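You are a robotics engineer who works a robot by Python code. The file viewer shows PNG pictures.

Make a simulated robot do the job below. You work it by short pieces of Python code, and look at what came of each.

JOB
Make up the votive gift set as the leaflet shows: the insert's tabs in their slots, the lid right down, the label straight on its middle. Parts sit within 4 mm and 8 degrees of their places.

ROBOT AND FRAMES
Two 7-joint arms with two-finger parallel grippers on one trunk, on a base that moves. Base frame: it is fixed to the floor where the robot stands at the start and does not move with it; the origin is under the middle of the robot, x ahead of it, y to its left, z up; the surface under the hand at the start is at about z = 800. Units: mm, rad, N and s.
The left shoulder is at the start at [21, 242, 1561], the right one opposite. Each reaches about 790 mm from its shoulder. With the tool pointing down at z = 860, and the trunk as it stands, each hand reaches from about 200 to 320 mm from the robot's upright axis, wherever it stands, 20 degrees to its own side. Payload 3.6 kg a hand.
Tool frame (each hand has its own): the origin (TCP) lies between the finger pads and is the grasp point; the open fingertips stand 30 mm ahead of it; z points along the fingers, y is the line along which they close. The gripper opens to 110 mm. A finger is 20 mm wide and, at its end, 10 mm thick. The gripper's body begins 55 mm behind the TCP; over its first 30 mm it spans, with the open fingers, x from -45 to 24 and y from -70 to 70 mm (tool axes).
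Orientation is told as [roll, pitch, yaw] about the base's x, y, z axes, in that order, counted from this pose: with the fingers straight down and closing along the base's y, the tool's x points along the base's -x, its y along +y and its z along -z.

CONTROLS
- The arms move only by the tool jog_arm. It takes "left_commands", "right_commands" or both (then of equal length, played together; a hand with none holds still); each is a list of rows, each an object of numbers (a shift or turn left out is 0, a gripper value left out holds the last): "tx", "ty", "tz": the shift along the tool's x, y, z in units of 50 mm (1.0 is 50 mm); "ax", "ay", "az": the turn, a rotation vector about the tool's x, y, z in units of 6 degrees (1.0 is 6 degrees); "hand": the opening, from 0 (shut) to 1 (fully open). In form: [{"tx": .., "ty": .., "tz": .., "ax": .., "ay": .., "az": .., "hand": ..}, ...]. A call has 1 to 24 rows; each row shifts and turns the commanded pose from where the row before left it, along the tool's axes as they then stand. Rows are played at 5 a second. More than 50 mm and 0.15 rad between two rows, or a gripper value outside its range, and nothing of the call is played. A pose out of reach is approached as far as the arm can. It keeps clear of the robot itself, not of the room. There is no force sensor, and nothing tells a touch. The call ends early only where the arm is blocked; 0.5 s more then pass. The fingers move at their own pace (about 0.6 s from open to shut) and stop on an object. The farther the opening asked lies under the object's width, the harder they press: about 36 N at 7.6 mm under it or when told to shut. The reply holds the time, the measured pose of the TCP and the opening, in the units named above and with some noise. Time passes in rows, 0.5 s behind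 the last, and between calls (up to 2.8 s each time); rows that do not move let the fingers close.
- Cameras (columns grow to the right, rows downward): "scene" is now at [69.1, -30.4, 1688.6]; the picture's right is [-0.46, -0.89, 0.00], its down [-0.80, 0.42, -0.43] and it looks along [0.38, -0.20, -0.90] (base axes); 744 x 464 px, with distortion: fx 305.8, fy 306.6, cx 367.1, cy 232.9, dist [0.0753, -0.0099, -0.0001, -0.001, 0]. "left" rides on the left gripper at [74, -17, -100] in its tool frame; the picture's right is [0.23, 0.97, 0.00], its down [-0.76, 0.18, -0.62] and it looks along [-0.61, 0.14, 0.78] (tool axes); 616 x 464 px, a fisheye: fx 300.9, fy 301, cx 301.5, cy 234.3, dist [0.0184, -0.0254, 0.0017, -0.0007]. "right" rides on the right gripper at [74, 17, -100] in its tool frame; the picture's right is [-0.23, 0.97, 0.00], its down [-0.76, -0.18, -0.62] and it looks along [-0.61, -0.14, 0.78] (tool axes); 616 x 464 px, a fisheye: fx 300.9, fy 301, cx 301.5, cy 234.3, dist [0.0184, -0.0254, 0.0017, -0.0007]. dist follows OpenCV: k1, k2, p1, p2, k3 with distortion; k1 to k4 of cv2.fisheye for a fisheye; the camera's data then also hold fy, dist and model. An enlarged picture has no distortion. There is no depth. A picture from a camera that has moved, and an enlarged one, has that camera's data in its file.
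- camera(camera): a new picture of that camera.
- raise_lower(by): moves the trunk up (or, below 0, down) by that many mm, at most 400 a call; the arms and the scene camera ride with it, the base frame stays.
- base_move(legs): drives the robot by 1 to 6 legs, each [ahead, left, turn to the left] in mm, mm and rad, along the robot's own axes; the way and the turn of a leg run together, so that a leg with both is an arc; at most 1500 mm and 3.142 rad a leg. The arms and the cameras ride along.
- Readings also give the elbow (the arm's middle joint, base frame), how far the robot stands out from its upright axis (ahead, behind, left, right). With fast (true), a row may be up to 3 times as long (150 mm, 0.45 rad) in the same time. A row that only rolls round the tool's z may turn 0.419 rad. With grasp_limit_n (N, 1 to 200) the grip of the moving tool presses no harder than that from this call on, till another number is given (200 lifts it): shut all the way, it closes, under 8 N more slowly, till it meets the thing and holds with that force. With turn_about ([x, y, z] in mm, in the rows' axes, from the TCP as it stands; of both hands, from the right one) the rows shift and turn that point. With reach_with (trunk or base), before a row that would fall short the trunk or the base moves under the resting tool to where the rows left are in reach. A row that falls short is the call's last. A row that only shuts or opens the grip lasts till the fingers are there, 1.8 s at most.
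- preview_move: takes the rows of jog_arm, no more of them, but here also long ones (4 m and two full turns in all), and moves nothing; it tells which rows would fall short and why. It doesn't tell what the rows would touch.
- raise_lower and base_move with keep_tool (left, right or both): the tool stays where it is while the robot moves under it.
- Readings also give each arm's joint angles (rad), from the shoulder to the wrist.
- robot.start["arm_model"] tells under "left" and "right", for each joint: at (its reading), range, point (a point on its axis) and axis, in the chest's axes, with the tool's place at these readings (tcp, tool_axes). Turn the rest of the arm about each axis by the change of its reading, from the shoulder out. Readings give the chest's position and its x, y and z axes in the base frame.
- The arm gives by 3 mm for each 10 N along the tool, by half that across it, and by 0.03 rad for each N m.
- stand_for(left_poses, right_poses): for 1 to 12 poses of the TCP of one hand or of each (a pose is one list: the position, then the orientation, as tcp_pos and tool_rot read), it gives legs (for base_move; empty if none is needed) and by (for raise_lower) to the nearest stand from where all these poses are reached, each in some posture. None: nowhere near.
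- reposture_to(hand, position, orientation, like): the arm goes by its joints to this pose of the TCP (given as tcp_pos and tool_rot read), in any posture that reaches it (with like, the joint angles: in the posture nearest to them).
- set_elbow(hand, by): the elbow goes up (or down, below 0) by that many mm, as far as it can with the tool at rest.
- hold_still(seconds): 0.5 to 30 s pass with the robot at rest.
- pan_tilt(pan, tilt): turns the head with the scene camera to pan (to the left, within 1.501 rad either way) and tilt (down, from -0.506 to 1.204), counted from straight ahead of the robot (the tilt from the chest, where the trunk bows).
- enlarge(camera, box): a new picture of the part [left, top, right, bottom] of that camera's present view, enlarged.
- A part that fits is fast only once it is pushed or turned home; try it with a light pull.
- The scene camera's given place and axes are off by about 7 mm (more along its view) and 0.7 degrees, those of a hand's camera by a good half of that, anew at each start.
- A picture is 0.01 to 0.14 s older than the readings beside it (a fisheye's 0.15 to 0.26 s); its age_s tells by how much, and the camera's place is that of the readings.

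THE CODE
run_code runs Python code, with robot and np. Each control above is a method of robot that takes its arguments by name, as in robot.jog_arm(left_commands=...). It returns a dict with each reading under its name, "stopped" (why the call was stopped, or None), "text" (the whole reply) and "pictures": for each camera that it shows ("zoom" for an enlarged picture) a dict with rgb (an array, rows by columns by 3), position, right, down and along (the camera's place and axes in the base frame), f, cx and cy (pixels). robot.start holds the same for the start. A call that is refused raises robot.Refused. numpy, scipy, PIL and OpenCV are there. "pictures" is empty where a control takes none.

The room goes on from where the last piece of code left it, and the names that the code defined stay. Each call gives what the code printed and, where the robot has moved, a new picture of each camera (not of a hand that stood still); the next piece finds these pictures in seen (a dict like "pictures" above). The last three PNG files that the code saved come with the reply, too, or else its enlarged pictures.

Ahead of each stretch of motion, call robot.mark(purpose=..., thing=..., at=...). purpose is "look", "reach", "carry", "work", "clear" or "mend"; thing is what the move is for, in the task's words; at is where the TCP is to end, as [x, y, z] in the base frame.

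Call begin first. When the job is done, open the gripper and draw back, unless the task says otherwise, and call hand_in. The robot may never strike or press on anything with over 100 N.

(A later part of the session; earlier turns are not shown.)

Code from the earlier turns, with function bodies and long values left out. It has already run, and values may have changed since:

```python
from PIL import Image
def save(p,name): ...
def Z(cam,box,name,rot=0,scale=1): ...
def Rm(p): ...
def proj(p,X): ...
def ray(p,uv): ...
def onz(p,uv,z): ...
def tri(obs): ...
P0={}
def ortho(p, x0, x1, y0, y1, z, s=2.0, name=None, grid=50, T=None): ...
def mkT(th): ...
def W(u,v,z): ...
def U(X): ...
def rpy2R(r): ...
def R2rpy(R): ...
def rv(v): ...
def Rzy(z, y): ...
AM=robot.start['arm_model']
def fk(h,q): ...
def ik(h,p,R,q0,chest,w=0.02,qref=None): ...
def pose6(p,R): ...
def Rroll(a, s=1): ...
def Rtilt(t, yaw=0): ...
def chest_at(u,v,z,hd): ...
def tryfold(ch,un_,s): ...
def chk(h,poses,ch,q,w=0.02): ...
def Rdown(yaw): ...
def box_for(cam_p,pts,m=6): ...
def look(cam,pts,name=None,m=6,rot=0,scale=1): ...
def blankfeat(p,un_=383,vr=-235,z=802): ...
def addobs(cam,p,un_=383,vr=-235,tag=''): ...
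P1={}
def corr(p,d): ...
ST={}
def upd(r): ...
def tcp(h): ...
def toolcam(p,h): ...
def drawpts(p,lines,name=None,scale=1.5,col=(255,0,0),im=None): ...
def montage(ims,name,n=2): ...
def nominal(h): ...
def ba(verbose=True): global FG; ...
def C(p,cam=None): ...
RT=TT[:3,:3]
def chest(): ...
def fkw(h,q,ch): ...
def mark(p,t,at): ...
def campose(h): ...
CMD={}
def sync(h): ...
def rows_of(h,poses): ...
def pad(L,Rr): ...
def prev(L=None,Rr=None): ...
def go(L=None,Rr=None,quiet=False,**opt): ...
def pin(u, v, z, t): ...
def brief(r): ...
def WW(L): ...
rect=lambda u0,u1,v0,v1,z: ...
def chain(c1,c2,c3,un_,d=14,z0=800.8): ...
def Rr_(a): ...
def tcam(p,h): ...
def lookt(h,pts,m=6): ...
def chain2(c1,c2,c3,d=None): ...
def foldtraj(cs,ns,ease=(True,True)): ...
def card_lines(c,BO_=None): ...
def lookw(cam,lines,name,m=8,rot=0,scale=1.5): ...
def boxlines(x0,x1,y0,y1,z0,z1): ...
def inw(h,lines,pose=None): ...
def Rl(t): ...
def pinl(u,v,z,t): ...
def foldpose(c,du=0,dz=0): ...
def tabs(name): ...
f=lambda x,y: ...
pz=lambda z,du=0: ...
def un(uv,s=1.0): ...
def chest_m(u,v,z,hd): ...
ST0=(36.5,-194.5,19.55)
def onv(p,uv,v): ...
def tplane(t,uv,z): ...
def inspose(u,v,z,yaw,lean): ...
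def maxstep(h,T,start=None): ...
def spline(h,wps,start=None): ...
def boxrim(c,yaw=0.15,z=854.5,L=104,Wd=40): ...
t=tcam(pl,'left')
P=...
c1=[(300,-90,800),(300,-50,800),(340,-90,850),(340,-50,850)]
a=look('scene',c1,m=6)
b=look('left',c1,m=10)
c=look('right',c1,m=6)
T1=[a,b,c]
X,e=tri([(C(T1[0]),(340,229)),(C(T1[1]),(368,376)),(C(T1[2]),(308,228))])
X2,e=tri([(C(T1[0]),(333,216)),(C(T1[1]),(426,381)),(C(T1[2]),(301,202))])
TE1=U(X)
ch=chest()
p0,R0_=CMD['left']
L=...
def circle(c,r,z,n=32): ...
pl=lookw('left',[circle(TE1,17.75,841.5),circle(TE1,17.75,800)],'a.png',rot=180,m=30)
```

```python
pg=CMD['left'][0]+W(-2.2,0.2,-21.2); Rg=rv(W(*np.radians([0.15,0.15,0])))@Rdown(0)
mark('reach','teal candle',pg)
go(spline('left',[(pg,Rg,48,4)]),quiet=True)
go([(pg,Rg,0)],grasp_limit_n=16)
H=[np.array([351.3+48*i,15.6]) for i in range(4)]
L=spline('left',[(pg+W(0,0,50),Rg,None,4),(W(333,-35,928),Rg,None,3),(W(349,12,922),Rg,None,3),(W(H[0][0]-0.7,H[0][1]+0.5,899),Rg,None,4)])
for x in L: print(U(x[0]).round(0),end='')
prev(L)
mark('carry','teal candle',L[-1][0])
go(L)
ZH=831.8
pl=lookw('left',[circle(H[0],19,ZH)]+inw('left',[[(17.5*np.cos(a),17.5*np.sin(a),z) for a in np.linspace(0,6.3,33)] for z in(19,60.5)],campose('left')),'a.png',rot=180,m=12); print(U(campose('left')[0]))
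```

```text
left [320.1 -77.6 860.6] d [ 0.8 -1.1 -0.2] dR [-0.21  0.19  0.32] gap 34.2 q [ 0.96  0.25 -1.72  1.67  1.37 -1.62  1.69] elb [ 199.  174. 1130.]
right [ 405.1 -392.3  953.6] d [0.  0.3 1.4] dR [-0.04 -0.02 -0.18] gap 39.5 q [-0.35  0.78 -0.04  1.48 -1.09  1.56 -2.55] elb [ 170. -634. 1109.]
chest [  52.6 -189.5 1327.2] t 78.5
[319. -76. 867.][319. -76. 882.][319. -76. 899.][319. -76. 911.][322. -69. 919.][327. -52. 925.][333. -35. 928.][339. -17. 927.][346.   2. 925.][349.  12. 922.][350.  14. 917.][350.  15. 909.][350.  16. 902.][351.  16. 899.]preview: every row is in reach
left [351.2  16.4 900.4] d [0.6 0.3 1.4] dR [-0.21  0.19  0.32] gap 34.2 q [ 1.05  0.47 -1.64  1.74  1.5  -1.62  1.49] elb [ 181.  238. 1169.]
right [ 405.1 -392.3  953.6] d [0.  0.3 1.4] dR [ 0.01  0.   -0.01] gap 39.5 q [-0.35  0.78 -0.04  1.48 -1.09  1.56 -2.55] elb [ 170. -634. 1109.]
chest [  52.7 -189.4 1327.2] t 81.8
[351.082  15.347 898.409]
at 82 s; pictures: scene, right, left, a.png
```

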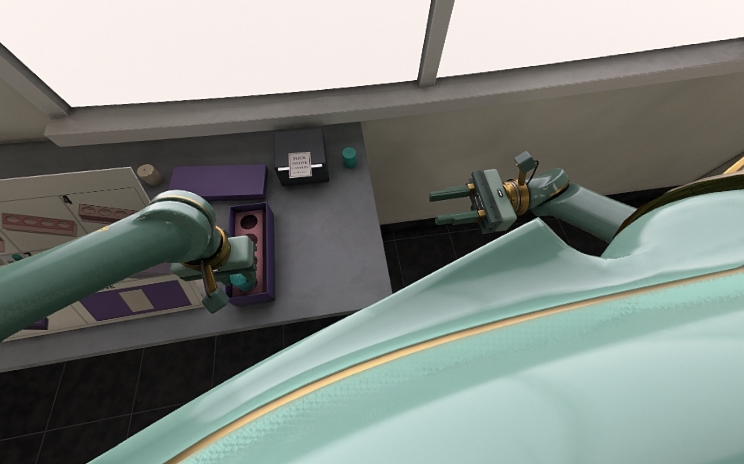

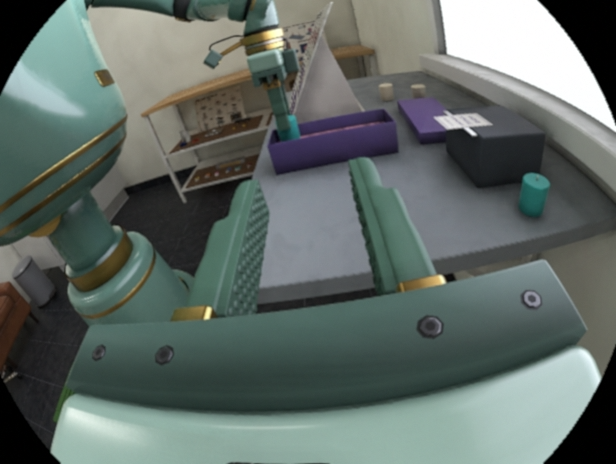

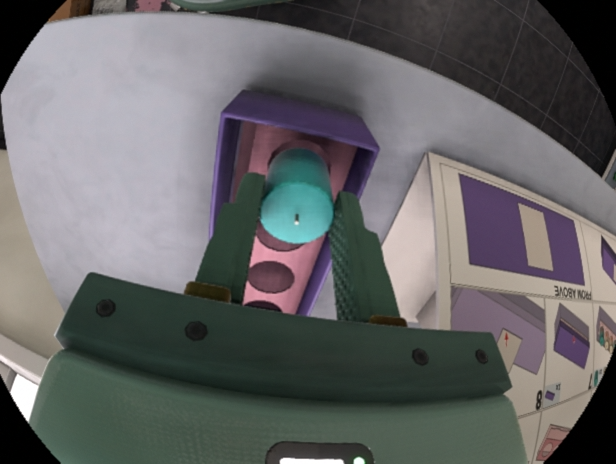

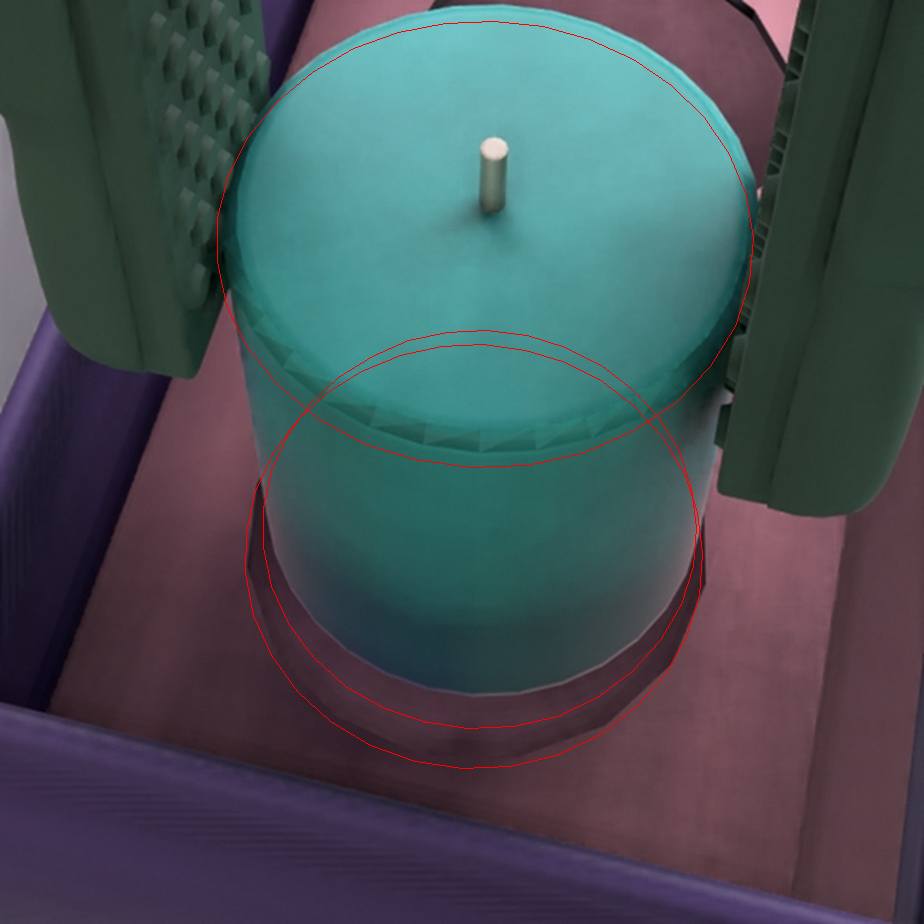

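```python
p0,R0_=CMD['left']
L=spline('left',[(p0+W(-1.9,0.2,-5),R0_,None,3)])
mark('carry','teal candle',L[-1][0])
go(L)
pl=look('left',[U(x) for x in circle(H[0],19,ZH)+circle(H[0],19,ZH+30)],'a.png',rot=180,m=8,scale=1.5); print(U(campose('left')[0]))
```

```text
left [349.2  14.9 894.8] d [ 0.5 -1.4  0.8] dR [-0.21  0.19  0.32] gap 34.2 q [ 1.04  0.47 -1.64  1.73  1.48 -1.61  1.49] elb [ 180.  240. 1163.]
right [ 405.1 -392.3  953.6] d [0.  0.3 1.4] dR [-0.04 -0.02 -0.01] gap 39.5 q [-0.35  0.78 -0.04  1.48 -1.09  1.56 -2.55] elb [ 170. -634. 1109.]
chest [  52.6 -189.4 1327.2] t 82.7
[349.351  16.694 895.417]
at 83 s; pictures: scene, right, left, a.png
```

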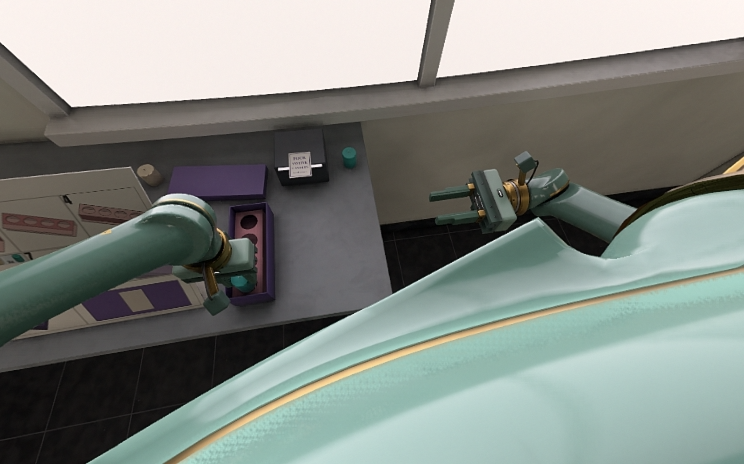

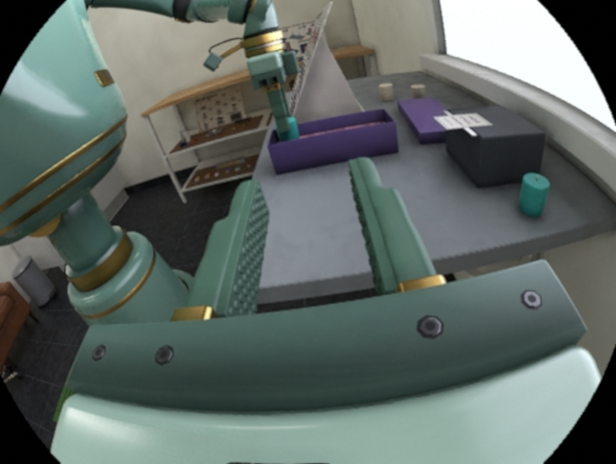

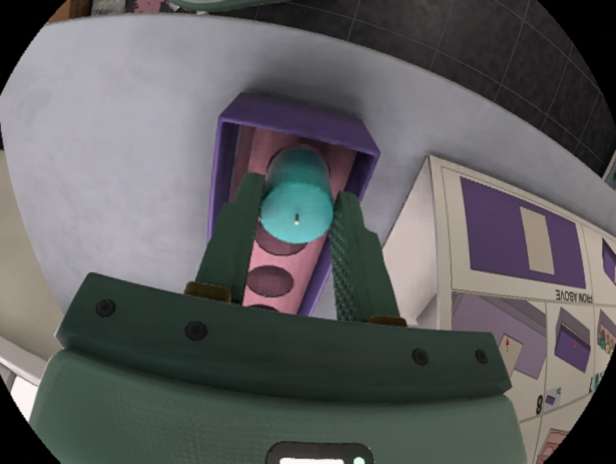

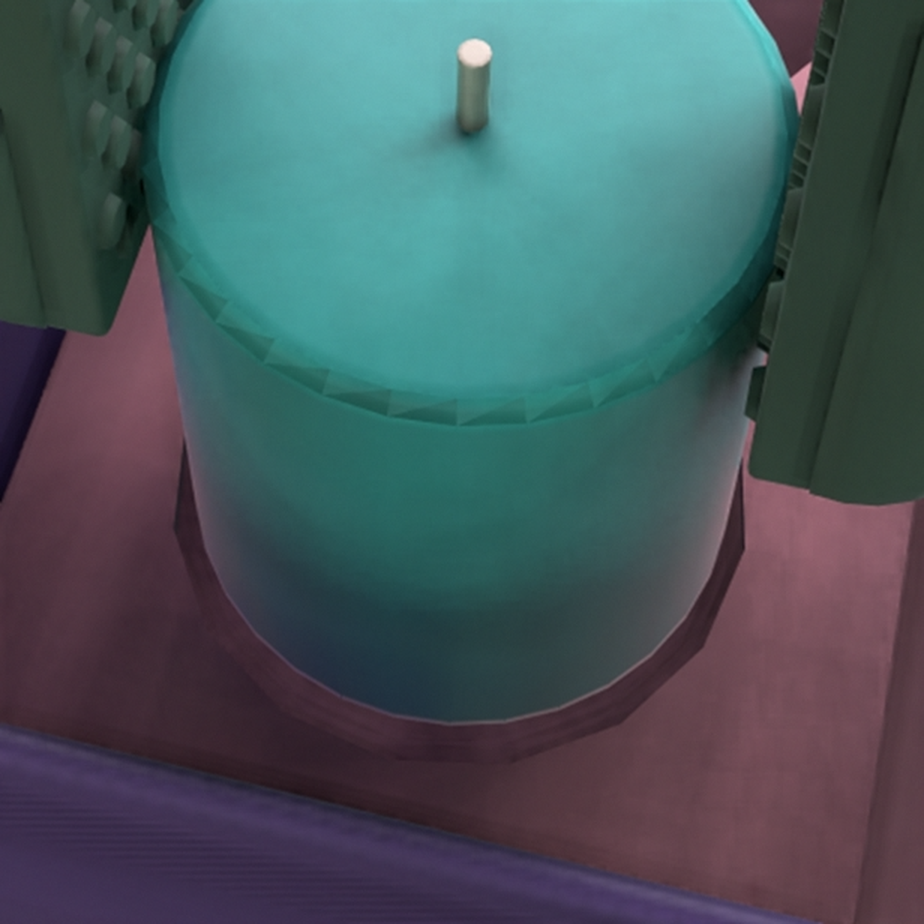

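```python
p0,R0_=CMD['left']
L=spline('left',[(p0+W(-0.3,0.3,-8),R0_,None,4),(p0+W(-0.3,0.3,-30.3),R0_,None,5)])
mark('carry','teal candle',L[-1][0])
go(L)
pl=look('left',[U(x) for x in circle(H[0],45,ZH)+circle(H[0],45,ZH+22)],'a.png',rot=180,m=8,scale=1.5); print(U(campose('left')[0]))
```

```text
left [349.7  16.  866.6] d [ 1.3 -0.6  2.9] dR [-0.21  0.19  0.32] gap 34.2 q [ 0.99  0.45 -1.64  1.65  1.42 -1.55  1.43] elb [ 178.  228. 1151.]
right [ 405.  -392.3  953.7] d [-0.1  0.3  1.5] dR [ 0.06  0.04 -0.18] gap 39.5 q [-0.35  0.78 -0.04  1.48 -1.09  1.56 -2.55] elb [ 170. -634. 1109.]
chest [  52.5 -189.4 1327.2] t 84.8
[349.494  15.835 865.76 ]
at 85 s; pictures: scene, right, left, a.png
```

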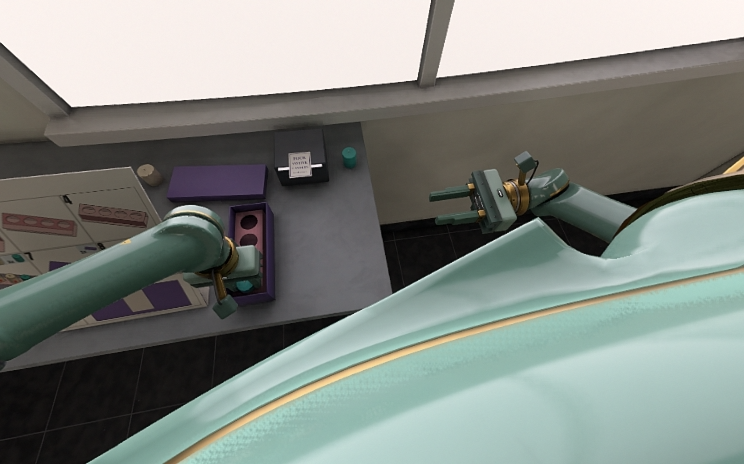

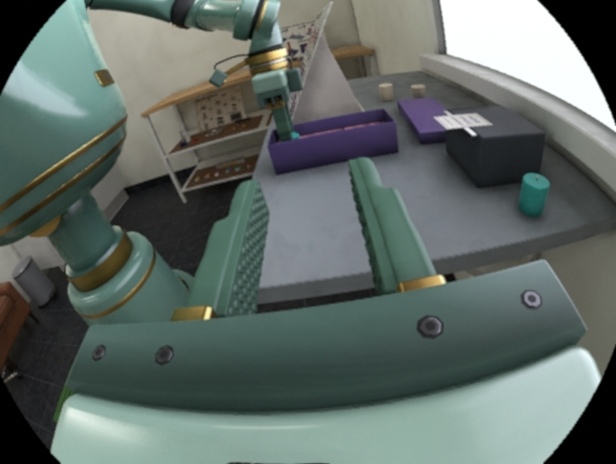

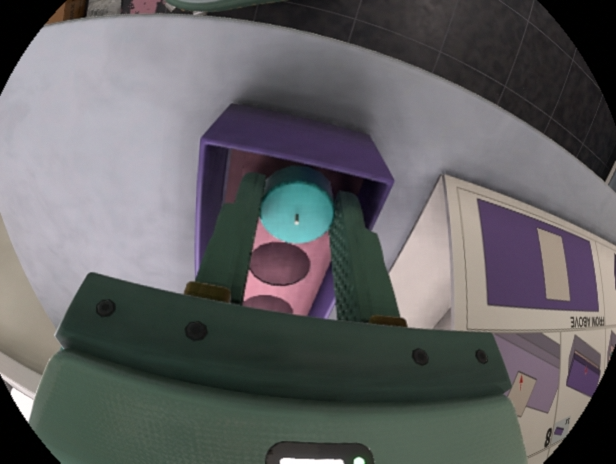

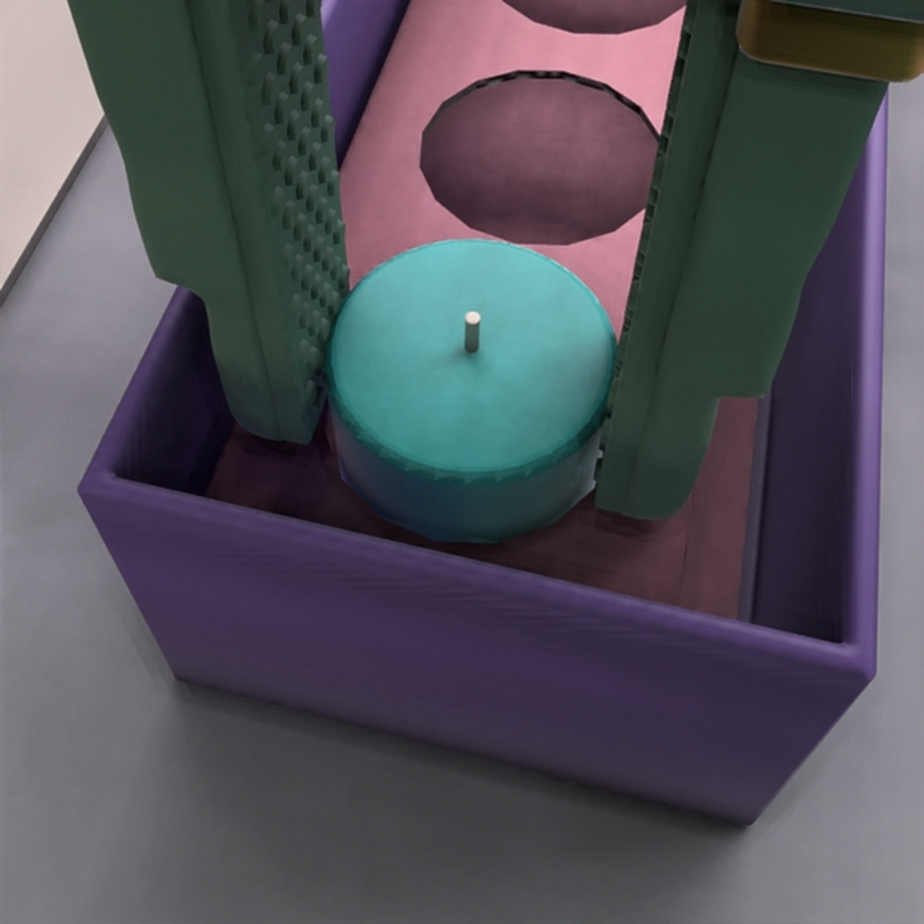

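```python
p0,R0_=CMD['left']
mark('clear','teal candle',p0+W(-70,60,110))
go([(p0+[0,0,1],R0_,39.5),(p0+[0,0,1.2],R0_,39.5)],quiet=True)
L=spline('left',[(p0+W(0,0,36),R0_,39.5,4),(p0+W(-25,0,70),R0_,60,3),(W(235,40,990),Rdown(0),80,6)])
prev(L)
mark('clear','teal candle',L[-1][0])
go(L)
A={}
A['s']=look('scene',[(540,330,800),(780,330,900),(540,-260,800),(780,-260,900)],'a.png',scale=1.6)
A['r']=look('right',[(480,330,800),(780,330,950),(480,100,1070),(700,100,800)],'b.png',scale=1.6)
A['r2']=look('right',[(560,-60,800),(780,-60,950),(620,-260,800),(780,-260,950)],'c.png',scale=1.6)
```

```text
preview: every row is in reach
left [235.1  39.2 990.8] d [ 0.1 -0.8  0.8] dR [-0.17  0.17  0.38] gap 80.3 q [ 1.18  0.78 -1.7   2.35  1.6  -1.8   1.85] elb [ 132.  304. 1219.]
right [ 405.1 -392.2  953.7] d [0.  0.4 1.5] dR [ 0.01  0.01 -0.13] gap 39.5 q [-0.35  0.78 -0.04  1.48 -1.09  1.56 -2.55] elb [ 170. -634. 1109.]
chest [  52.6 -189.3 1327.2] t 88.7
at 89 s; pictures: scene, left, a.png, b.png, c.png
```

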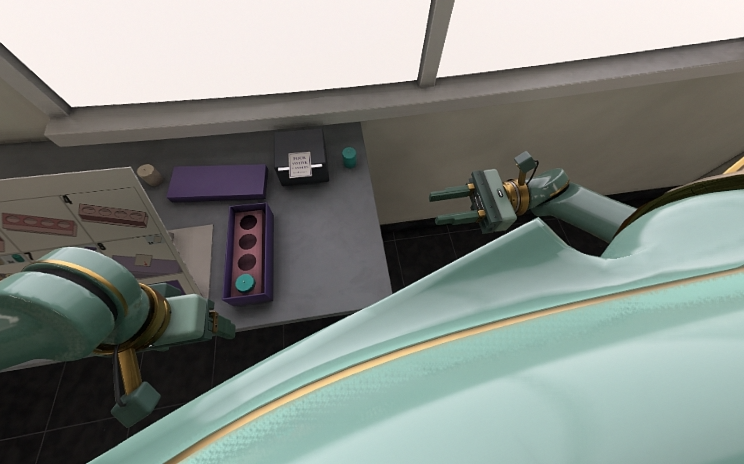

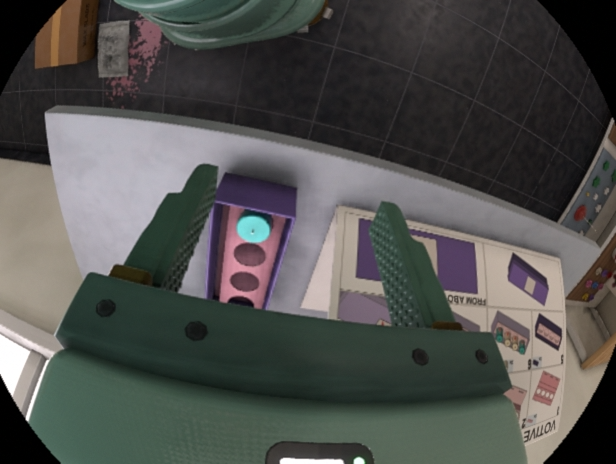

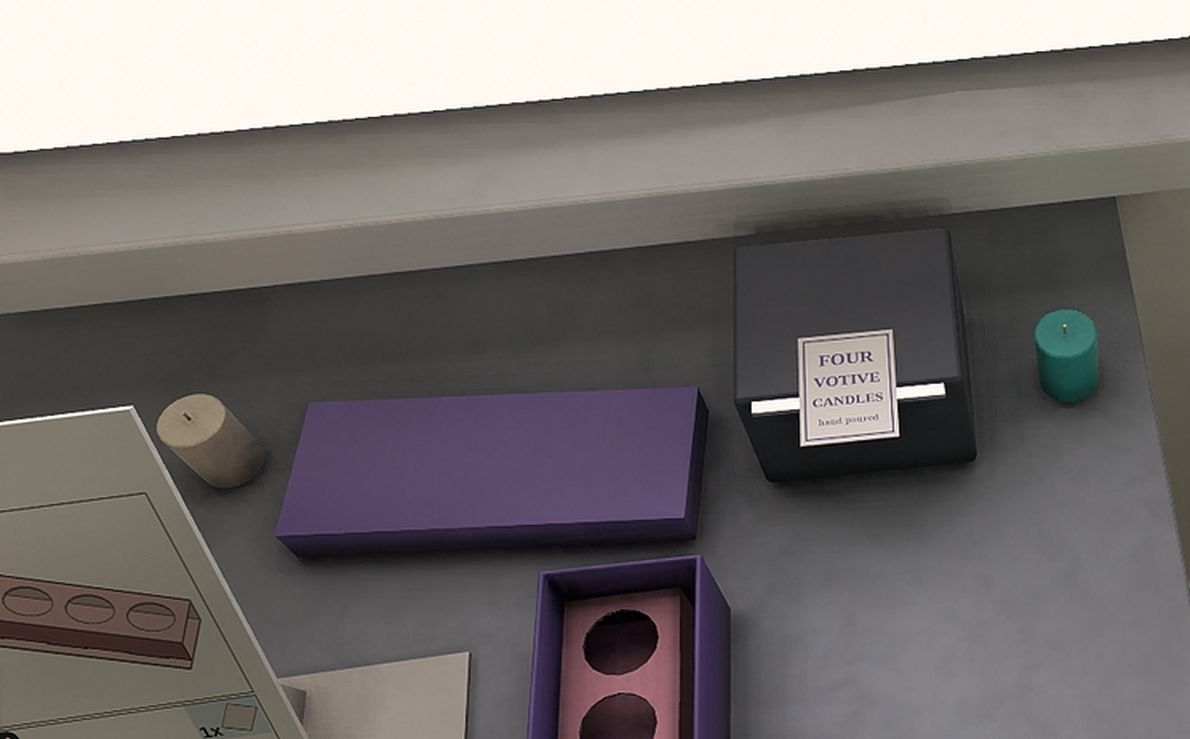

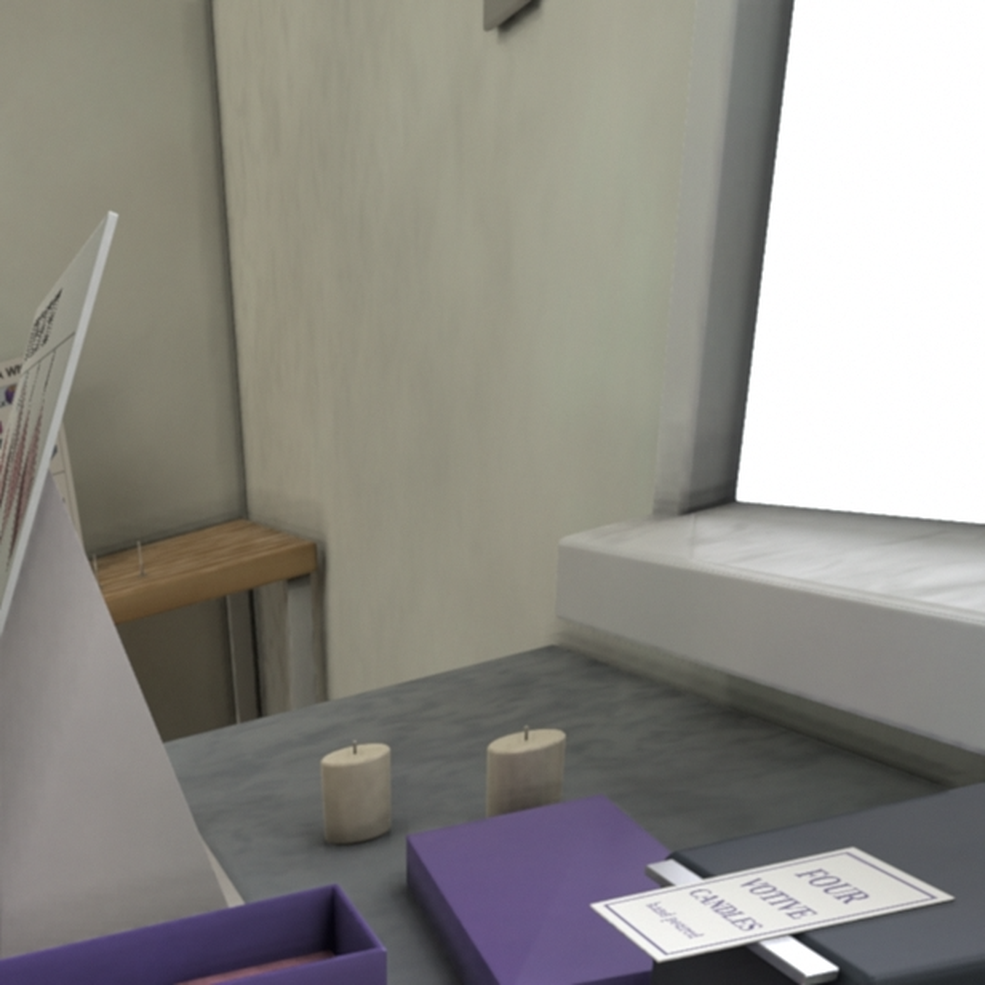

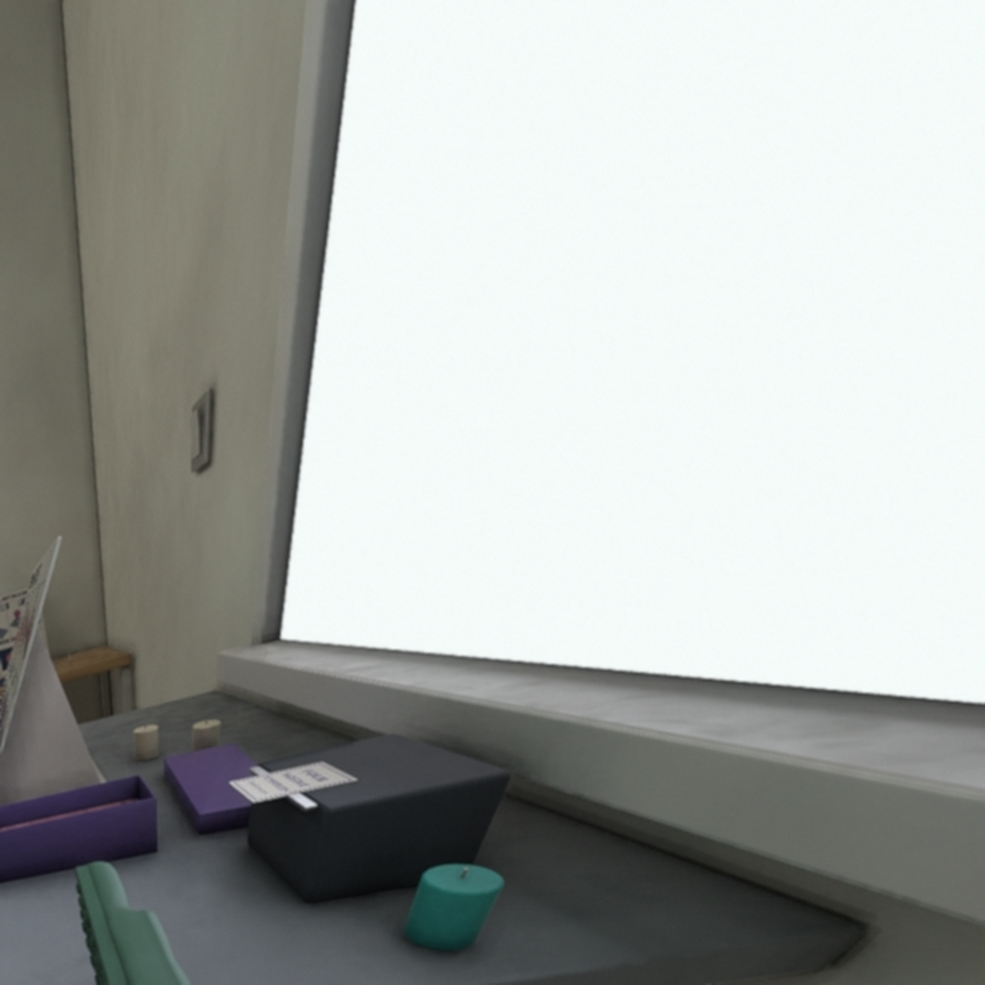

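```python
s_=C(A['s']); r_=C(A['r']); r2=C(A['r2']); k=lambda x,y:(x/1.6,y/1.6)
pr1=C(P1['rall'],'right'); pl1=C(P1['lall'],'left'); pr4=C(P0['r4'],'right')
def T_(n,o):
    X,e=tri(o); print(n,U(X).round(1),e.round(1)); return U(X)
CB=T_('creamB',[(s_,k(189,421)),(r_,k(527,740)),(pl1,un((415,57),1.5)),(pr1,un((302,230),1.2))])
CA=T_('creamA',[(r_,k(355,753)),(pr1,un((105,308),1.2)),(C(P0['r2'],'right'),un((516,291),1.3))])
TE2=T_('teal2',[(s_,k(1065,333)),(r2,k(464,877))])
for n,a,b,c in (('nl',(801,446),(590,905),(267,573)),('nr',(899,437),(656,962),(485,597)),('fr',(892,329),(954,899),(568,359)),('fl',(797,338),(855,847),(372,339))):
    T_('label '+n,[(s_,k(*a)),(r_,k(*b)),(pr4,un(c,1.4))])
T_('bar right near',[(s_,k(945,394)),(r_,k(808,978))]); T_('bar left near',[(s_,k(752,413)),(r_,k(646,868))])
T_('disp back right',[(s_,k(948,229)),(r2,k(509,774))])
T_('leaf top',[(s_,k(134,406)),(r_,k(112,212))])
sc=C(seen['scene'],'scene'); T_('sill left front top',[(sc,(45,136)),(r_,k(560,544))])
def onu(p,uv,u):
    o=np.array(p['position']); d=ray(p,uv); n=RT[:,0]; return U(o+d*(u-o@n)/(d@n))
print('strut foot',U(onz(r_,k(228,905),803)),'strut top',onv(r_,k(52,470),185))
```

```text
creamB [660.7 247.6 841.6] [1.8 0.9 1.  1.5]
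creamA [589.5 299.4 843.7] [0.3 0.4 0.1]
teal2 [ 652.5 -229.9  842.4] [1. 1.]
label nl [570.2 -85.9 875.7] [0.6 0.5 0.2]
label nr [ 569.2 -135.8  875.5] [0.9 0.2 0.7]
label fr [ 639.4 -136.9  875.7] [0.6 0.1 0.5]
label fl [640.7 -86.5 875.5] [0.7 0.5 0.2]
bar right near [ 593.8 -161.2  874. ] [0.5 0.5]
bar left near [595.2 -61.6 874.2] [0.3 0.3]
disp back right [ 707.2 -172.3  873.7] [0.1 0.1]
leaf top [ 476.   104.9 1064.7] [0.3 0.3]
sill left front top [731.3 420.5 895.9] [1.5 1.5]
strut foot [507.753 228.643 803.   ] strut top [ 448.728  185.    1001.353]
at 89 s; pictures: none, as the robot has not moved
```

```python
def Rlean(az,lam):  # fingers point toward azimuth az (deg from +u), lam from vertical; camera underneath (robot side)
    return Rtilt(lam,az)
def Rlean2(az,lam): return Rtilt(lam,az)@rv([0,0,np.pi])  # camera on top
def tippose(u,v,z,R): return W(u,v,z)-R[:,2]*30,R
def leafdist(X):
    x=U(X); a=np.array([311,803.]); b=np.array([477,1064.]); d=b-a
    t=np.clip((np.array([x[0],x[2]])-a)@d/(d@d),0,1); c=a+t*d
    return np.linalg.norm([x[0]-c[0],x[2]-c[1],max(0,101-x[1],x[1]-530)])
def clear(h,q,ch):
    p,R,pts=fkw(h,q,ch); m=1e9
    for a,b,r in((pts[1],pts[3],52),(pts[3],pts[5],48),(pts[5],p-R[:,2]*95,48)):
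        for t in np.linspace(0,1,9): m=min(m,leafdist(a+(b-a)*t)-r)
    m=min(m,leafdist(pts[5])-62)
    for c in [(x,y,z) for x in(-24,24) for y in(-60,60) for z in(-55,-95)]+[(-45,0,-61),(-45,0,-93)]: m=min(m,leafdist(p+R@np.array(c,float)))
    m=min(m,leafdist(p+R@np.array([88,17 if h=='right' else -17,-113.]))-25)
    return m
def evalseq(h,poses,ch,q,verbose=False):
    rg=np.array(AM[h]['range']); mm=9; mc=999; me=0; mr=0
    for n,p,R in poses:
        for _ in range(2): q,e1,e2,pts=ik(h,p,R,q,ch,0.02,qref=q*0.7+0.3*QM[h]*[1,1,1,1,0,0,0]+0.3*q*[0,0,0,0,1,1,1])
        m=np.minimum(q-rg[:,0],rg[:,1]-q).min(); c=clear(h,q,ch); rr=np.linalg.norm(pts[5]-pts[1])
        if verbose: print(f'{n:8s}',q.round(2),'err %.1f'%max(e1,e2*100),'clear %.0f'%c,'reach %.0f'%rr,'elb',U(pts[3]).round(0),'wr',U(pts[5]).round(0))
        mm=min(mm,m); mc=min(mc,c); me=max(me,e1,e2*100); mr=max(mr,rr)
    return round(mm,2),round(mc),round(me,1),round(mr),q
QM={'right':np.array([0.6,0.5,-0.8,1.3,0,0,0]),'left':np.array([0.6,0.5,-0.8,1.3,0,0,0])}
def seqR(lam,RL=Rlean):
    return [('t2',*tippose(652,-230,836,RL(0,lam))),('H3',*tippose(495,16,840,RL(0,lam))),('H3up',*tippose(495,16,905,RL(0,lam))),('m',*tippose(600,150,900,RL(50,lam))),('B',*tippose(661,247,836,RL(65,lam))),
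      ('A',*tippose(590,299,836,RL(85,lam))),('Aup',*tippose(590,299,880,RL(85,lam))),('m',*tippose(590,100,905,RL(50,lam))),('H1',*tippose(399,16,840,RL(0,lam))),('m',*tippose(560,60,905,RL(50,lam))),('lid',*tippose(625,91,812,RL(85,lam))),('m',*tippose(560,30,905,RL(40,lam))),('lidp',*tippose(423,10,846,RL(0,lam)))]
for st in ((60,60,1250,19.5),(60,60,1250,35),(80,100,1300,35),(60,20,1250,45),(90,120,1300,19.5)):
    ch=chest_m(*st)
    for lam in (30,40):
        print(st,lam,evalseq('right',seqR(lam),ch,np.array([.6,.5,-.8,1.2,1.0,-1.2,0.5]))[:4])
ch=chest_m(60,60,1250,35); evalseq('right',seqR(40),ch,np.array([.6,.5,-.8,1.2,1.0,-1.2,0.5]),True)
```

```text
(60, 60, 1250, 19.5) 30 (np.float64(0.18), -8, np.float64(0.0), 560)
(60, 60, 1250, 19.5) 40 (np.float64(0.17), 6, np.float64(0.0), 549)
(60, 60, 1250, 35) 30 (np.float64(0.03), 6, np.float64(5.0), 500)
(60, 60, 1250, 35) 40 (np.float64(0.03), 6, np.float64(5.7), 490)
(80, 100, 1300, 35) 30 (np.float64(0.05), 6, np.float64(0.0), 501)
(80, 100, 1300, 35) 40 (np.float64(0.07), 6, np.float64(0.0), 493)
(60, 20, 1250, 45) 30 (np.float64(0.03), 6, np.float64(10.7), 485)
(60, 20, 1250, 45) 40 (np.float64(0.03), 6, np.float64(9.5), 475)
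(90, 120, 1300, 19.5) 30 (np.float64(0.17), -8, np.float64(0.0), 541)
(90, 120, 1300, 19.5) 40 (np.float64(0.17), 6, np.float64(0.0), 531)
t2       [-0.42  0.41  0.62  1.97  0.74 -1.19  0.64] err 0.0 clear 274 reach 382 elb [ 227. -289.  995.] wr [ 511. -230. 1005.]
H3       [-0.4  -0.01 -0.14  2.33 -0.08 -1.54  1.16] err 0.0 clear 27 reach 290 elb [ 138. -171.  961.] wr [ 354.   16. 1009.]
H3up     [-0.29  0.03 -0.22  2.48  0.03 -1.94  1.29] err 5.7 clear 18 reach 250 elb [ 171. -160.  949.] wr [ 354.   29. 1068.]
m        [ 0.21  0.56 -0.3   2.09  0.87 -1.52  0.72] err 0.0 clear 6 reach 352 elb [ 382. -204.  984.] wr [ 509.   42. 1069.]
B        [ 0.57  0.46 -0.55  1.46  0.99 -1.13  0.19] err 0.0 clear 63 reach 487 elb [ 440. -122. 1004.] wr [ 601.  119. 1005.]
A        [ 0.65  0.43 -0.7   1.44  1.21 -1.14 -0.07] err 0.0 clear 37 reach 490 elb [ 448. -101. 1010.] wr [ 578.  158. 1005.]
Aup      [ 0.7   0.48 -0.72  1.55  1.26 -1.24  0.06] err 0.0 clear 28 reach 469 elb [ 464. -107. 1025.] wr [ 578.  158. 1049.]
m        [ 0.06  0.73 -0.21  2.21  0.93 -1.42  0.73] err 0.0 clear 50 reach 324 elb [ 376. -263. 1011.] wr [ 499.   -8. 1074.]
H1       [-0.51  0.3  -0.58  2.41 -0.2  -1.8   1.75] err 0.0 clear 32 reach 269 elb [ 163. -256.  986.] wr [ 258.   16. 1008.]
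m        [ 0.09  1.24 -0.56  2.33  0.71 -1.06  1.14] err 0.0 clear 55 reach 290 elb [ 430. -329. 1131.] wr [ 469.  -48. 1074.]
lid      [ 0.27  0.89 -0.47  1.61  1.61 -0.97 -0.51] err 0.0 clear 157 reach 458 elb [ 429. -263. 1049.] wr [613. -50. 981.]
m        [-0.25  0.43  0.14  2.39  0.86 -1.57  0.61] err 0.0 clear 69 reach 274 elb [ 262. -256.  974.] wr [ 452.  -61. 1074.]
lidp     [-0.56  0.17 -0.4   2.43 -0.21 -1.65  1.5 ] err 0.0 clear 31 reach 263 elb [ 130. -235.  987.] wr [ 282.   10. 1014.]
at 89 s; pictures: none, as the robot has not moved
```

```python
def seqR(lam):
    RL=Rlean
    return [('t2',*tippose(652,-230,831,RL(0,0))),('H3up',*tippose(495,16,895,RL(0,0))),('H3',*tippose(495,16,835,RL(0,0))),('m',*tippose(580,60,900,RL(60,lam))),('B',*tippose(661,247,838,RL(75,lam))),
      ('m',*tippose(580,80,905,RL(60,lam))),('H2',*tippose(447,16,842,RL(0,lam))),('m',*tippose(580,80,905,RL(70,lam))),('A',*tippose(590,299,838,RL(92,lam))),('Aup',*tippose(590,280,880,RL(92,lam))),('m',*tippose(580,80,905,RL(70,lam))),('H1up',*tippose(399,16,902,RL(0,lam))),('H1',*tippose(399,16,842,RL(0,lam))),('m',*tippose(540,40,905,RL(50,20))),('lid',*tippose(625,91,808,RL(85,20))),('m',*tippose(540,10,890,RL(40,20))),('lidp',*tippose(423,10,843,RL(0,20)))]
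def Rlab(az,pitch): return rv([0,0,np.radians(az)])@Rzy([np.cos(np.radians(pitch)),0,-np.sin(np.radians(pitch))],[0,0,1])
seqLab=[('pre',*tippose(540,-111,875,Rlab(0,0))),('lab',*tippose(580,-111,875,Rlab(0,0))),('m',*tippose(500,-80,910,Rlab(45,5))),('put',*tippose(423,-15,868,Rlab(90,10)))]
seqL=[('press',*tippose(423,35,857,Rdown(0)))]
res=[]
for u0 in (20,60):
  for v0 in (-40,10,60):
    for z0 in (1250,1320):
        ch=chest_m(u0,v0,z0,19.55)
        a=evalseq('right',seqR(38),ch,np.array([.6,.5,-.8,1.2,1.0,-1.2,0.5]))[:4]
        b=evalseq('right',seqLab,ch,np.array([-.4,.5,0,2,-.3,1.5,1.5]))[:4]
        c=evalseq('left',seqL,ch,np.array([1.,.26,-1.5,1.3,1.4,-1.5,1.3]))[:4]
        print((u0,v0,z0),[float(x) for x in a],[float(x) for x in b],[float(x) for x in c])
```

```text
(20, -40, 1250) [0.03, -18.0, 70.4, 603.0] [0.04, 101.0, 0.0, 448.0] [0.39, 6.0, 0.0, 494.0]
(20, -40, 1320) [0.03, -31.0, 63.6, 603.0] [0.06, 101.0, 0.0, 516.0] [0.33, 6.0, 0.0, 534.0]
(20, 10, 1250) [0.03, -20.0, 78.4, 603.0] [0.04, 101.0, 0.0, 436.0] [0.25, 6.0, 0.0, 514.0]
(20, 10, 1320) [0.03, -38.0, 90.3, 603.0] [0.15, 101.0, 0.0, 505.0] [0.18, 6.0, 0.0, 551.0]
(20, 60, 1250) [0.08, -11.0, 0.0, 591.0] [0.16, 101.0, 0.0, 443.0] [0.09, 6.0, 0.0, 537.0]
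(20, 60, 1320) [0.03, -53.0, 100.4, 603.0] [0.24, 101.0, 0.0, 507.0] [0.03, 6.0, 0.5, 572.0]
(60, -40, 1250) [0.03, -11.0, 84.5, 603.0] [0.05, 101.0, 0.0, 431.0] [0.47, 6.0, 0.0, 460.0]
(60, -40, 1320) [0.03, -28.0, 67.8, 603.0] [0.07, 101.0, 0.0, 500.0] [0.42, 6.0, 0.0, 501.0]
(60, 10, 1250) [0.16, 4.0, 0.0, 590.0] [0.04, 101.0, 0.0, 418.0] [0.32, 6.0, 0.0, 481.0]
(60, 10, 1320) [0.03, -28.0, 75.7, 603.0] [0.12, 101.0, 0.0, 488.0] [0.28, 6.0, 0.0, 520.0]
(60, 60, 1250) [0.03, 14.0, 0.6, 561.0] [0.13, 101.0, 0.0, 420.0] [0.17, 6.0, 0.0, 506.0]
(60, 60, 1320) [0.03, -18.0, 81.0, 603.0] [0.22, 101.0, 0.0, 486.0] [0.12, 6.0, 0.0, 542.0]
at 89 s; pictures: none, as the robot has not moved
```

```python
for st in ((75,50,1250,19.55),(70,40,1250,29)):
    ch=chest_m(*st); print(st)
    print(evalseq('right',seqR(38),ch,np.array([.6,.5,-.8,1.2,1.0,-1.2,0.5]),True)[:4])
    evalseq('right',seqLab,ch,np.array([-.4,.5,0,2,-.3,1.5,1.5]),True)
    evalseq('right',seqLab,ch,np.array([-.4,.5,0,2,-1.5,-1.5,1.5]),True)
    evalseq('left',[('press',*tippose(423,35,857,rv(W(np.radians(8),0,0))@Rdown(0)))],ch,np.array([1.,.26,-1.5,1.3,1.4,-1.5,1.3]),True)
ch=chest(); print('here')
evalseq('right',[('t2',*tippose(652,-230,831,Rlean(0,0))),('t2',*tippose(652,-230,838,Rlean(20,38)))],ch,np.array([.6,.5,-.8,1.2,1.0,-1.2,0.5]),True)
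```

```text
(75, 50, 1250, 19.55)
t2       [ 0.65  1.02 -0.72  1.44  1.64 -1.71  1.1 ] err 0.0 clear 312 reach 490 elb [ 400. -362. 1106.] wr [ 652. -230. 1051.]
H3up     [ 0.89  0.7  -1.09  2.05  1.79 -2.19  2.26] err 0.0 clear 31 reach 361 elb [ 448. -267. 1077.] wr [ 495.   16. 1115.]
H3       [ 0.67  0.62 -0.97  1.94  1.55 -2.14  2.09] err 0.0 clear 25 reach 387 elb [ 411. -260. 1031.] wr [ 495.   16. 1055.]
m        [ 0.57  0.83 -0.81  2.04  1.11 -1.23  0.55] err 0.0 clear 76 reach 364 elb [ 394. -321. 1055.] wr [ 512.  -57. 1073.]
B        [ 0.9   0.15 -0.86  1.02  1.24 -1.09 -0.18] err 0.0 clear 64 reach 553 elb [ 441. -104. 1044.] wr [ 626.  116. 1011.]
m        [ 0.51  0.68 -0.68  2.02  1.12 -1.39  0.53] err 0.0 clear 60 reach 368 elb [ 384. -291. 1024.] wr [ 512.  -37. 1078.]
H2       [-0.14  0.25 -0.7   2.26  0.07 -1.91  1.59] err 0.0 clear 26 reach 309 elb [ 179. -232.  945.] wr [ 312.   16. 1015.]
m        [ 0.43  0.58 -0.49  1.96  1.28 -1.51  0.22] err 0.0 clear 72 reach 383 elb [ 366. -271. 1002.] wr [ 534.  -47. 1078.]
A        [ 0.85 -0.   -0.75  0.99  1.27 -1.26 -0.42] err 0.0 clear 21 reach 556 elb [ 416.  -63. 1033.] wr [ 595.  164. 1011.]
Aup      [ 0.86  0.1  -0.78  1.2   1.35 -1.38 -0.25] err 0.0 clear 26 reach 528 elb [ 429.  -92. 1036.] wr [ 595.  145. 1053.]
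m        [ 0.49  0.65 -0.59  1.96  1.29 -1.42  0.25] err 0.0 clear 72 reach 383 elb [ 380. -285. 1018.] wr [ 534.  -47. 1078.]
H1up     [-0.29  0.1  -0.75  2.48 -0.06 -2.06  1.48] err 0.0 clear 57 reach 252 elb [ 119. -202.  951.] wr [ 264.   16. 1075.]
H1       [-0.2   0.29 -0.84  2.31 -0.01 -1.97  1.73] err 0.0 clear 31 reach 296 elb [ 162. -247.  951.] wr [ 264.   16. 1015.]
m        [ 0.5   0.58 -0.62  2.12  1.36 -2.06  1.02] err 0.0 clear 43 reach 344 elb [ 381. -265. 1009.] wr [ 492.  -18. 1112.]
lid      [ 0.7   0.39 -0.68  1.36  1.34 -1.63 -0.15] err 0.0 clear 110 reach 503 elb [ 417. -192. 1016.] wr [ 618.   16. 1015.]
m        [ 0.42  0.64 -0.6   2.16  1.27 -2.01  1.14] err 0.0 clear 67 reach 335 elb [ 365. -288. 1009.] wr [ 482.  -38. 1097.]
lidp     [ 0.02  0.31 -0.67  2.31  0.78 -2.4   1.93] err 0.0 clear 32 reach 295 elb [ 232. -234.  945.] wr [ 348.   10. 1050.]
(np.float64(0.04), 21, np.float64(0.0), 556)
pre      [-0.47 -0.3   0.22  1.92 -0.09  0.32  1.38] err 0.0 clear 101 reach 392 elb [  51. -124.  980.] wr [ 320. -111.  875.]
lab      [-0.35 -0.26  0.24  1.86  0.01  0.24  1.32] err 0.0 clear 112 reach 405 elb [  84. -126.  963.] wr [ 360. -111.  875.]
m        [-0.66  0.71 -0.05  2.08  0.2   0.33  1.68] err 0.0 clear 199 reach 355 elb [ 142. -397. 1057.] wr [ 345. -235.  929.]
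put      [ 0.    1.14 -0.83  1.84 -0.35  0.74  2.05] err 0.0 clear 189 reach 410 elb [ 304. -415. 1096.] wr [ 423. -232.  906.]
pre      [-0.45 -0.36  0.27  1.92 -0.37  0.33  1.62] err 0.0 clear 101 reach 392 elb [  51. -106.  983.] wr [ 320. -111.  875.]
lab      [-0.33 -0.3   0.28  1.86 -0.26  0.25  1.56] err 0.0 clear 112 reach 405 elb [  85. -112.  964.] wr [ 360. -111.  875.]
m        [-0.66  0.65 -0.01  2.08 -0.06  0.32  1.92] err 0.0 clear 199 reach 355 elb [ 130. -387. 1049.] wr [ 345. -235.  929.]
put      [-0.08  1.1  -0.72  1.84 -0.46  0.76  2.14] err 0.0 clear 189 reach 410 elb [ 292. -415. 1088.] wr [ 423. -232.  906.]
press    [ 1.05 -0.27 -1.54  1.34  1.66 -2.18  2.01] err 0.0 clear 19 reach 507 elb [ 309.  271. 1078.] wr [ 423.    4. 1075.]
(70, 40, 1250, 29)
t2       [ 0.47  1.31 -0.75  1.56  1.72 -1.42  1.09] err 0.0 clear 312 reach 468 elb [ 428. -376. 1162.] wr [ 652. -230. 1051.]
H3up     [ 0.81  0.9  -1.04  2.17  1.76 -2.08  2.31] err 0.0 clear 31 reach 332 elb [ 478. -272. 1096.] wr [ 495.   16. 1115.]
H3       [ 0.59  0.82 -0.93  2.06  1.54 -2.02  2.15] err 0.0 clear 25 reach 360 elb [ 447. -269. 1053.] wr [ 495.   16. 1055.]
m        [ 0.5   1.08 -0.83  2.15  1.01 -1.06  0.73] err 0.0 clear 76 reach 338 elb [ 437. -335. 1102.] wr [ 512.  -57. 1073.]
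B        [ 0.84  0.39 -0.88  1.22  1.24 -1.05 -0.02] err 0.0 clear 77 reach 525 elb [ 471. -127. 1042.] wr [ 626.  116. 1011.]
m        [ 0.39  0.91 -0.63  2.14  1.05 -1.25  0.67] err 0.0 clear 60 reach 341 elb [ 422. -312. 1059.] wr [ 512.  -37. 1078.]
H2       [-0.24  0.28 -0.6   2.33  0.05 -1.93  1.69] err 0.0 clear 26 reach 292 elb [ 200. -244.  953.] wr [ 312.   16. 1015.]
m        [ 0.26  0.76 -0.37  2.08  1.26 -1.39  0.3 ] err 0.0 clear 72 reach 356 elb [ 393. -294. 1022.] wr [ 534.  -47. 1078.]
A        [ 0.77  0.2  -0.7   1.2   1.27 -1.27 -0.28] err 0.0 clear 34 reach 528 elb [ 439.  -80. 1018.] wr [ 595.  164. 1011.]
Aup      [ 0.79  0.3  -0.73  1.38  1.35 -1.37 -0.13] err 0.0 clear 37 reach 500 elb [ 455. -107. 1027.] wr [ 595.  145. 1053.]
m        [ 0.31  0.83 -0.45  2.08  1.25 -1.31  0.33] err 0.0 clear 72 reach 356 elb [ 406. -304. 1039.] wr [ 534.  -47. 1078.]
H1up     [-0.35  0.09 -0.71  2.48 -0.17 -2.11  1.6 ] err 6.1 clear 51 reach 250 elb [ 137. -209.  958.] wr [ 260.   29. 1069.]
H1       [-0.29  0.31 -0.76  2.36 -0.04 -2.    1.84] err 0.0 clear 31 reach 284 elb [ 188. -258.  960.] wr [ 264.   16. 1015.]
m        [ 0.37  0.77 -0.51  2.24  1.35 -1.98  1.1 ] err 0.0 clear 43 reach 316 elb [ 411. -283. 1029.] wr [ 492.  -18. 1112.]
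lid      [ 0.57  0.58 -0.59  1.52  1.36 -1.59 -0.06] err 0.0 clear 110 reach 475 elb [ 438. -210. 1018.] wr [ 618.   16. 1015.]
m        [ 0.26  0.82 -0.47  2.27  1.26 -1.92  1.23] err 0.0 clear 67 reach 308 elb [ 396. -307. 1033.] wr [ 482.  -38. 1097.]
lidp     [-0.1   0.37 -0.57  2.39  0.77 -2.4   2.02] err 0.0 clear 32 reach 275 elb [ 253. -245.  952.] wr [ 348.   10. 1050.]
(np.float64(0.03), 25, np.float64(6.1), 528)
pre      [-0.52 -0.36  0.33  1.96  0.01  0.37  1.3 ] err 0.0 clear 101 reach 384 elb [  56. -129.  992.] wr [ 320. -111.  875.]
lab      [-0.41 -0.3   0.36  1.91  0.13  0.29  1.23] err 0.0 clear 112 reach 395 elb [  88. -132.  972.] wr [ 360. -111.  875.]
m        [-0.86  0.6   0.1   2.1   0.24  0.42  1.57] err 0.0 clear 199 reach 349 elb [ 153. -393. 1078.] wr [ 345. -235.  929.]
put      [-0.35  1.19 -0.6   1.89 -0.09  0.75  1.78] err 0.0 clear 189 reach 399 elb [ 344. -409. 1121.] wr [ 423. -232.  906.]
pre      [-0.52 -0.36  0.33  1.96 -0.    0.37  1.31] err 0.0 clear 101 reach 384 elb [  56. -128.  993.] wr [ 320. -111.  875.]
lab      [-0.41 -0.3   0.36  1.91  0.12  0.29  1.24] err 0.0 clear 112 reach 395 elb [  88. -131.  972.] wr [ 360. -111.  875.]
m        [-0.86  0.59  0.11  2.1   0.23  0.42  1.58] err 0.0 clear 199 reach 349 elb [ 153. -393. 1077.] wr [ 345. -235.  929.]
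put      [-0.35  1.19 -0.59  1.89 -0.1   0.75  1.78] err 0.0 clear 189 reach 399 elb [ 343. -409. 1120.] wr [ 423. -232.  906.]
press    [ 1.04 -0.37 -1.57  1.26  1.57 -2.06  1.8 ] err 6.0 clear 14 reach 519 elb [ 267.  265. 1082.] wr [ 416.   17. 1076.]
here
t2       [ 0.99  0.13 -0.73  0.43  1.11 -1.5   0.94] err 0.1 clear 312 reach 599 elb [ 409. -343. 1160.] wr [ 652. -230. 1051.]
t2       [ 0.52  0.49 -0.8   1.34  0.52 -1.01  1.  ] err 0.0 clear 321 reach 506 elb [ 333. -482. 1081.] wr [ 525. -276. 1011.]
at 89 s; pictures: none, as the robot has not moved
```

```python
ch=chest(); S2=(75,50,27.0)
dh=np.radians(S2[2]-ST0[2])
rel=rv([0,0,-dh])@W(TE2[0]-S2[0],TE2[1]-S2[1],0)
tgt=W(ST0[0],ST0[1],985)+rel; Rt=rv([0,0,-dh])@Rdown(0); print(U(tgt))
q,e1,e2,pp=ik('right',tgt,Rt,np.array([0.55,1.1,-0.75,1.5,1.6,-1.5,1.1]),ch); print(q,e1)
qR=np.array(ST['right_joint angles'])
for t in np.linspace(0,1,7):
    p,R,pp=fkw('right',qR+(q-qR)*t,ch); print('   ',U(p).round(0),U(R[:,2]).round(2),'elbow',U(pp[3]).round(0))
mark('reach','teal candle',tgt)
try:
    r=upd(robot.reposture_to(hand='right',position=[float(x) for x in tgt],orientation=[float(x) for x in R2rpy(Rt)],like=[float(x) for x in q])); CMD['right']=(tgt,Rt); brief(r)
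except robot.Refused as e: print('refused',e)
```

```text
[ 572.862 -546.944  985.   ]
[ 0.554  1.283 -0.737  1.56   1.801 -1.623  1.142] 0.005155747644704495
    [ 404. -394.  954.] [-0.01  1.   -0.  ] elbow [ 168. -637. 1111.]
    [ 523. -386.  984.] [0.37 0.93 0.  ] elbow [ 208. -639. 1120.]
    [ 622. -411. 1001.] [ 0.69  0.71 -0.09] elbow [ 243. -642. 1136.]
    [ 680. -454.  993.] [ 0.84  0.44 -0.33] elbow [ 273. -646. 1158.]
    [ 684. -495.  972.] [ 0.73  0.21 -0.65] elbow [ 295. -650. 1185.]
    [ 641. -525.  963.] [ 0.41  0.07 -0.91] elbow [ 310. -656. 1213.]
    [ 573. -547.  985.] [ 0. -0. -1.] elbow [ 317. -663. 1243.]
left [235.3  39.1 990.8] d [ 0.3 -0.9  0.8] dR [-0.17  0.17  0.38] gap 80.3 q [ 1.18  0.78 -1.7   2.35  1.6  -1.8   1.85] elb [ 132.  304. 1219.]
right [ 571.9 -545.6  985.7] d [-1.   1.3  0.7] dR [ 0.07  0.11 -0.02] gap 39.5 q [ 0.54  1.28 -0.72  1.56  1.8  -1.63  1.14] elb [ 318. -663. 1242.]
chest [  52.6 -189.5 1327.7] t 92.9
at 93 s; pictures: scene, right
```

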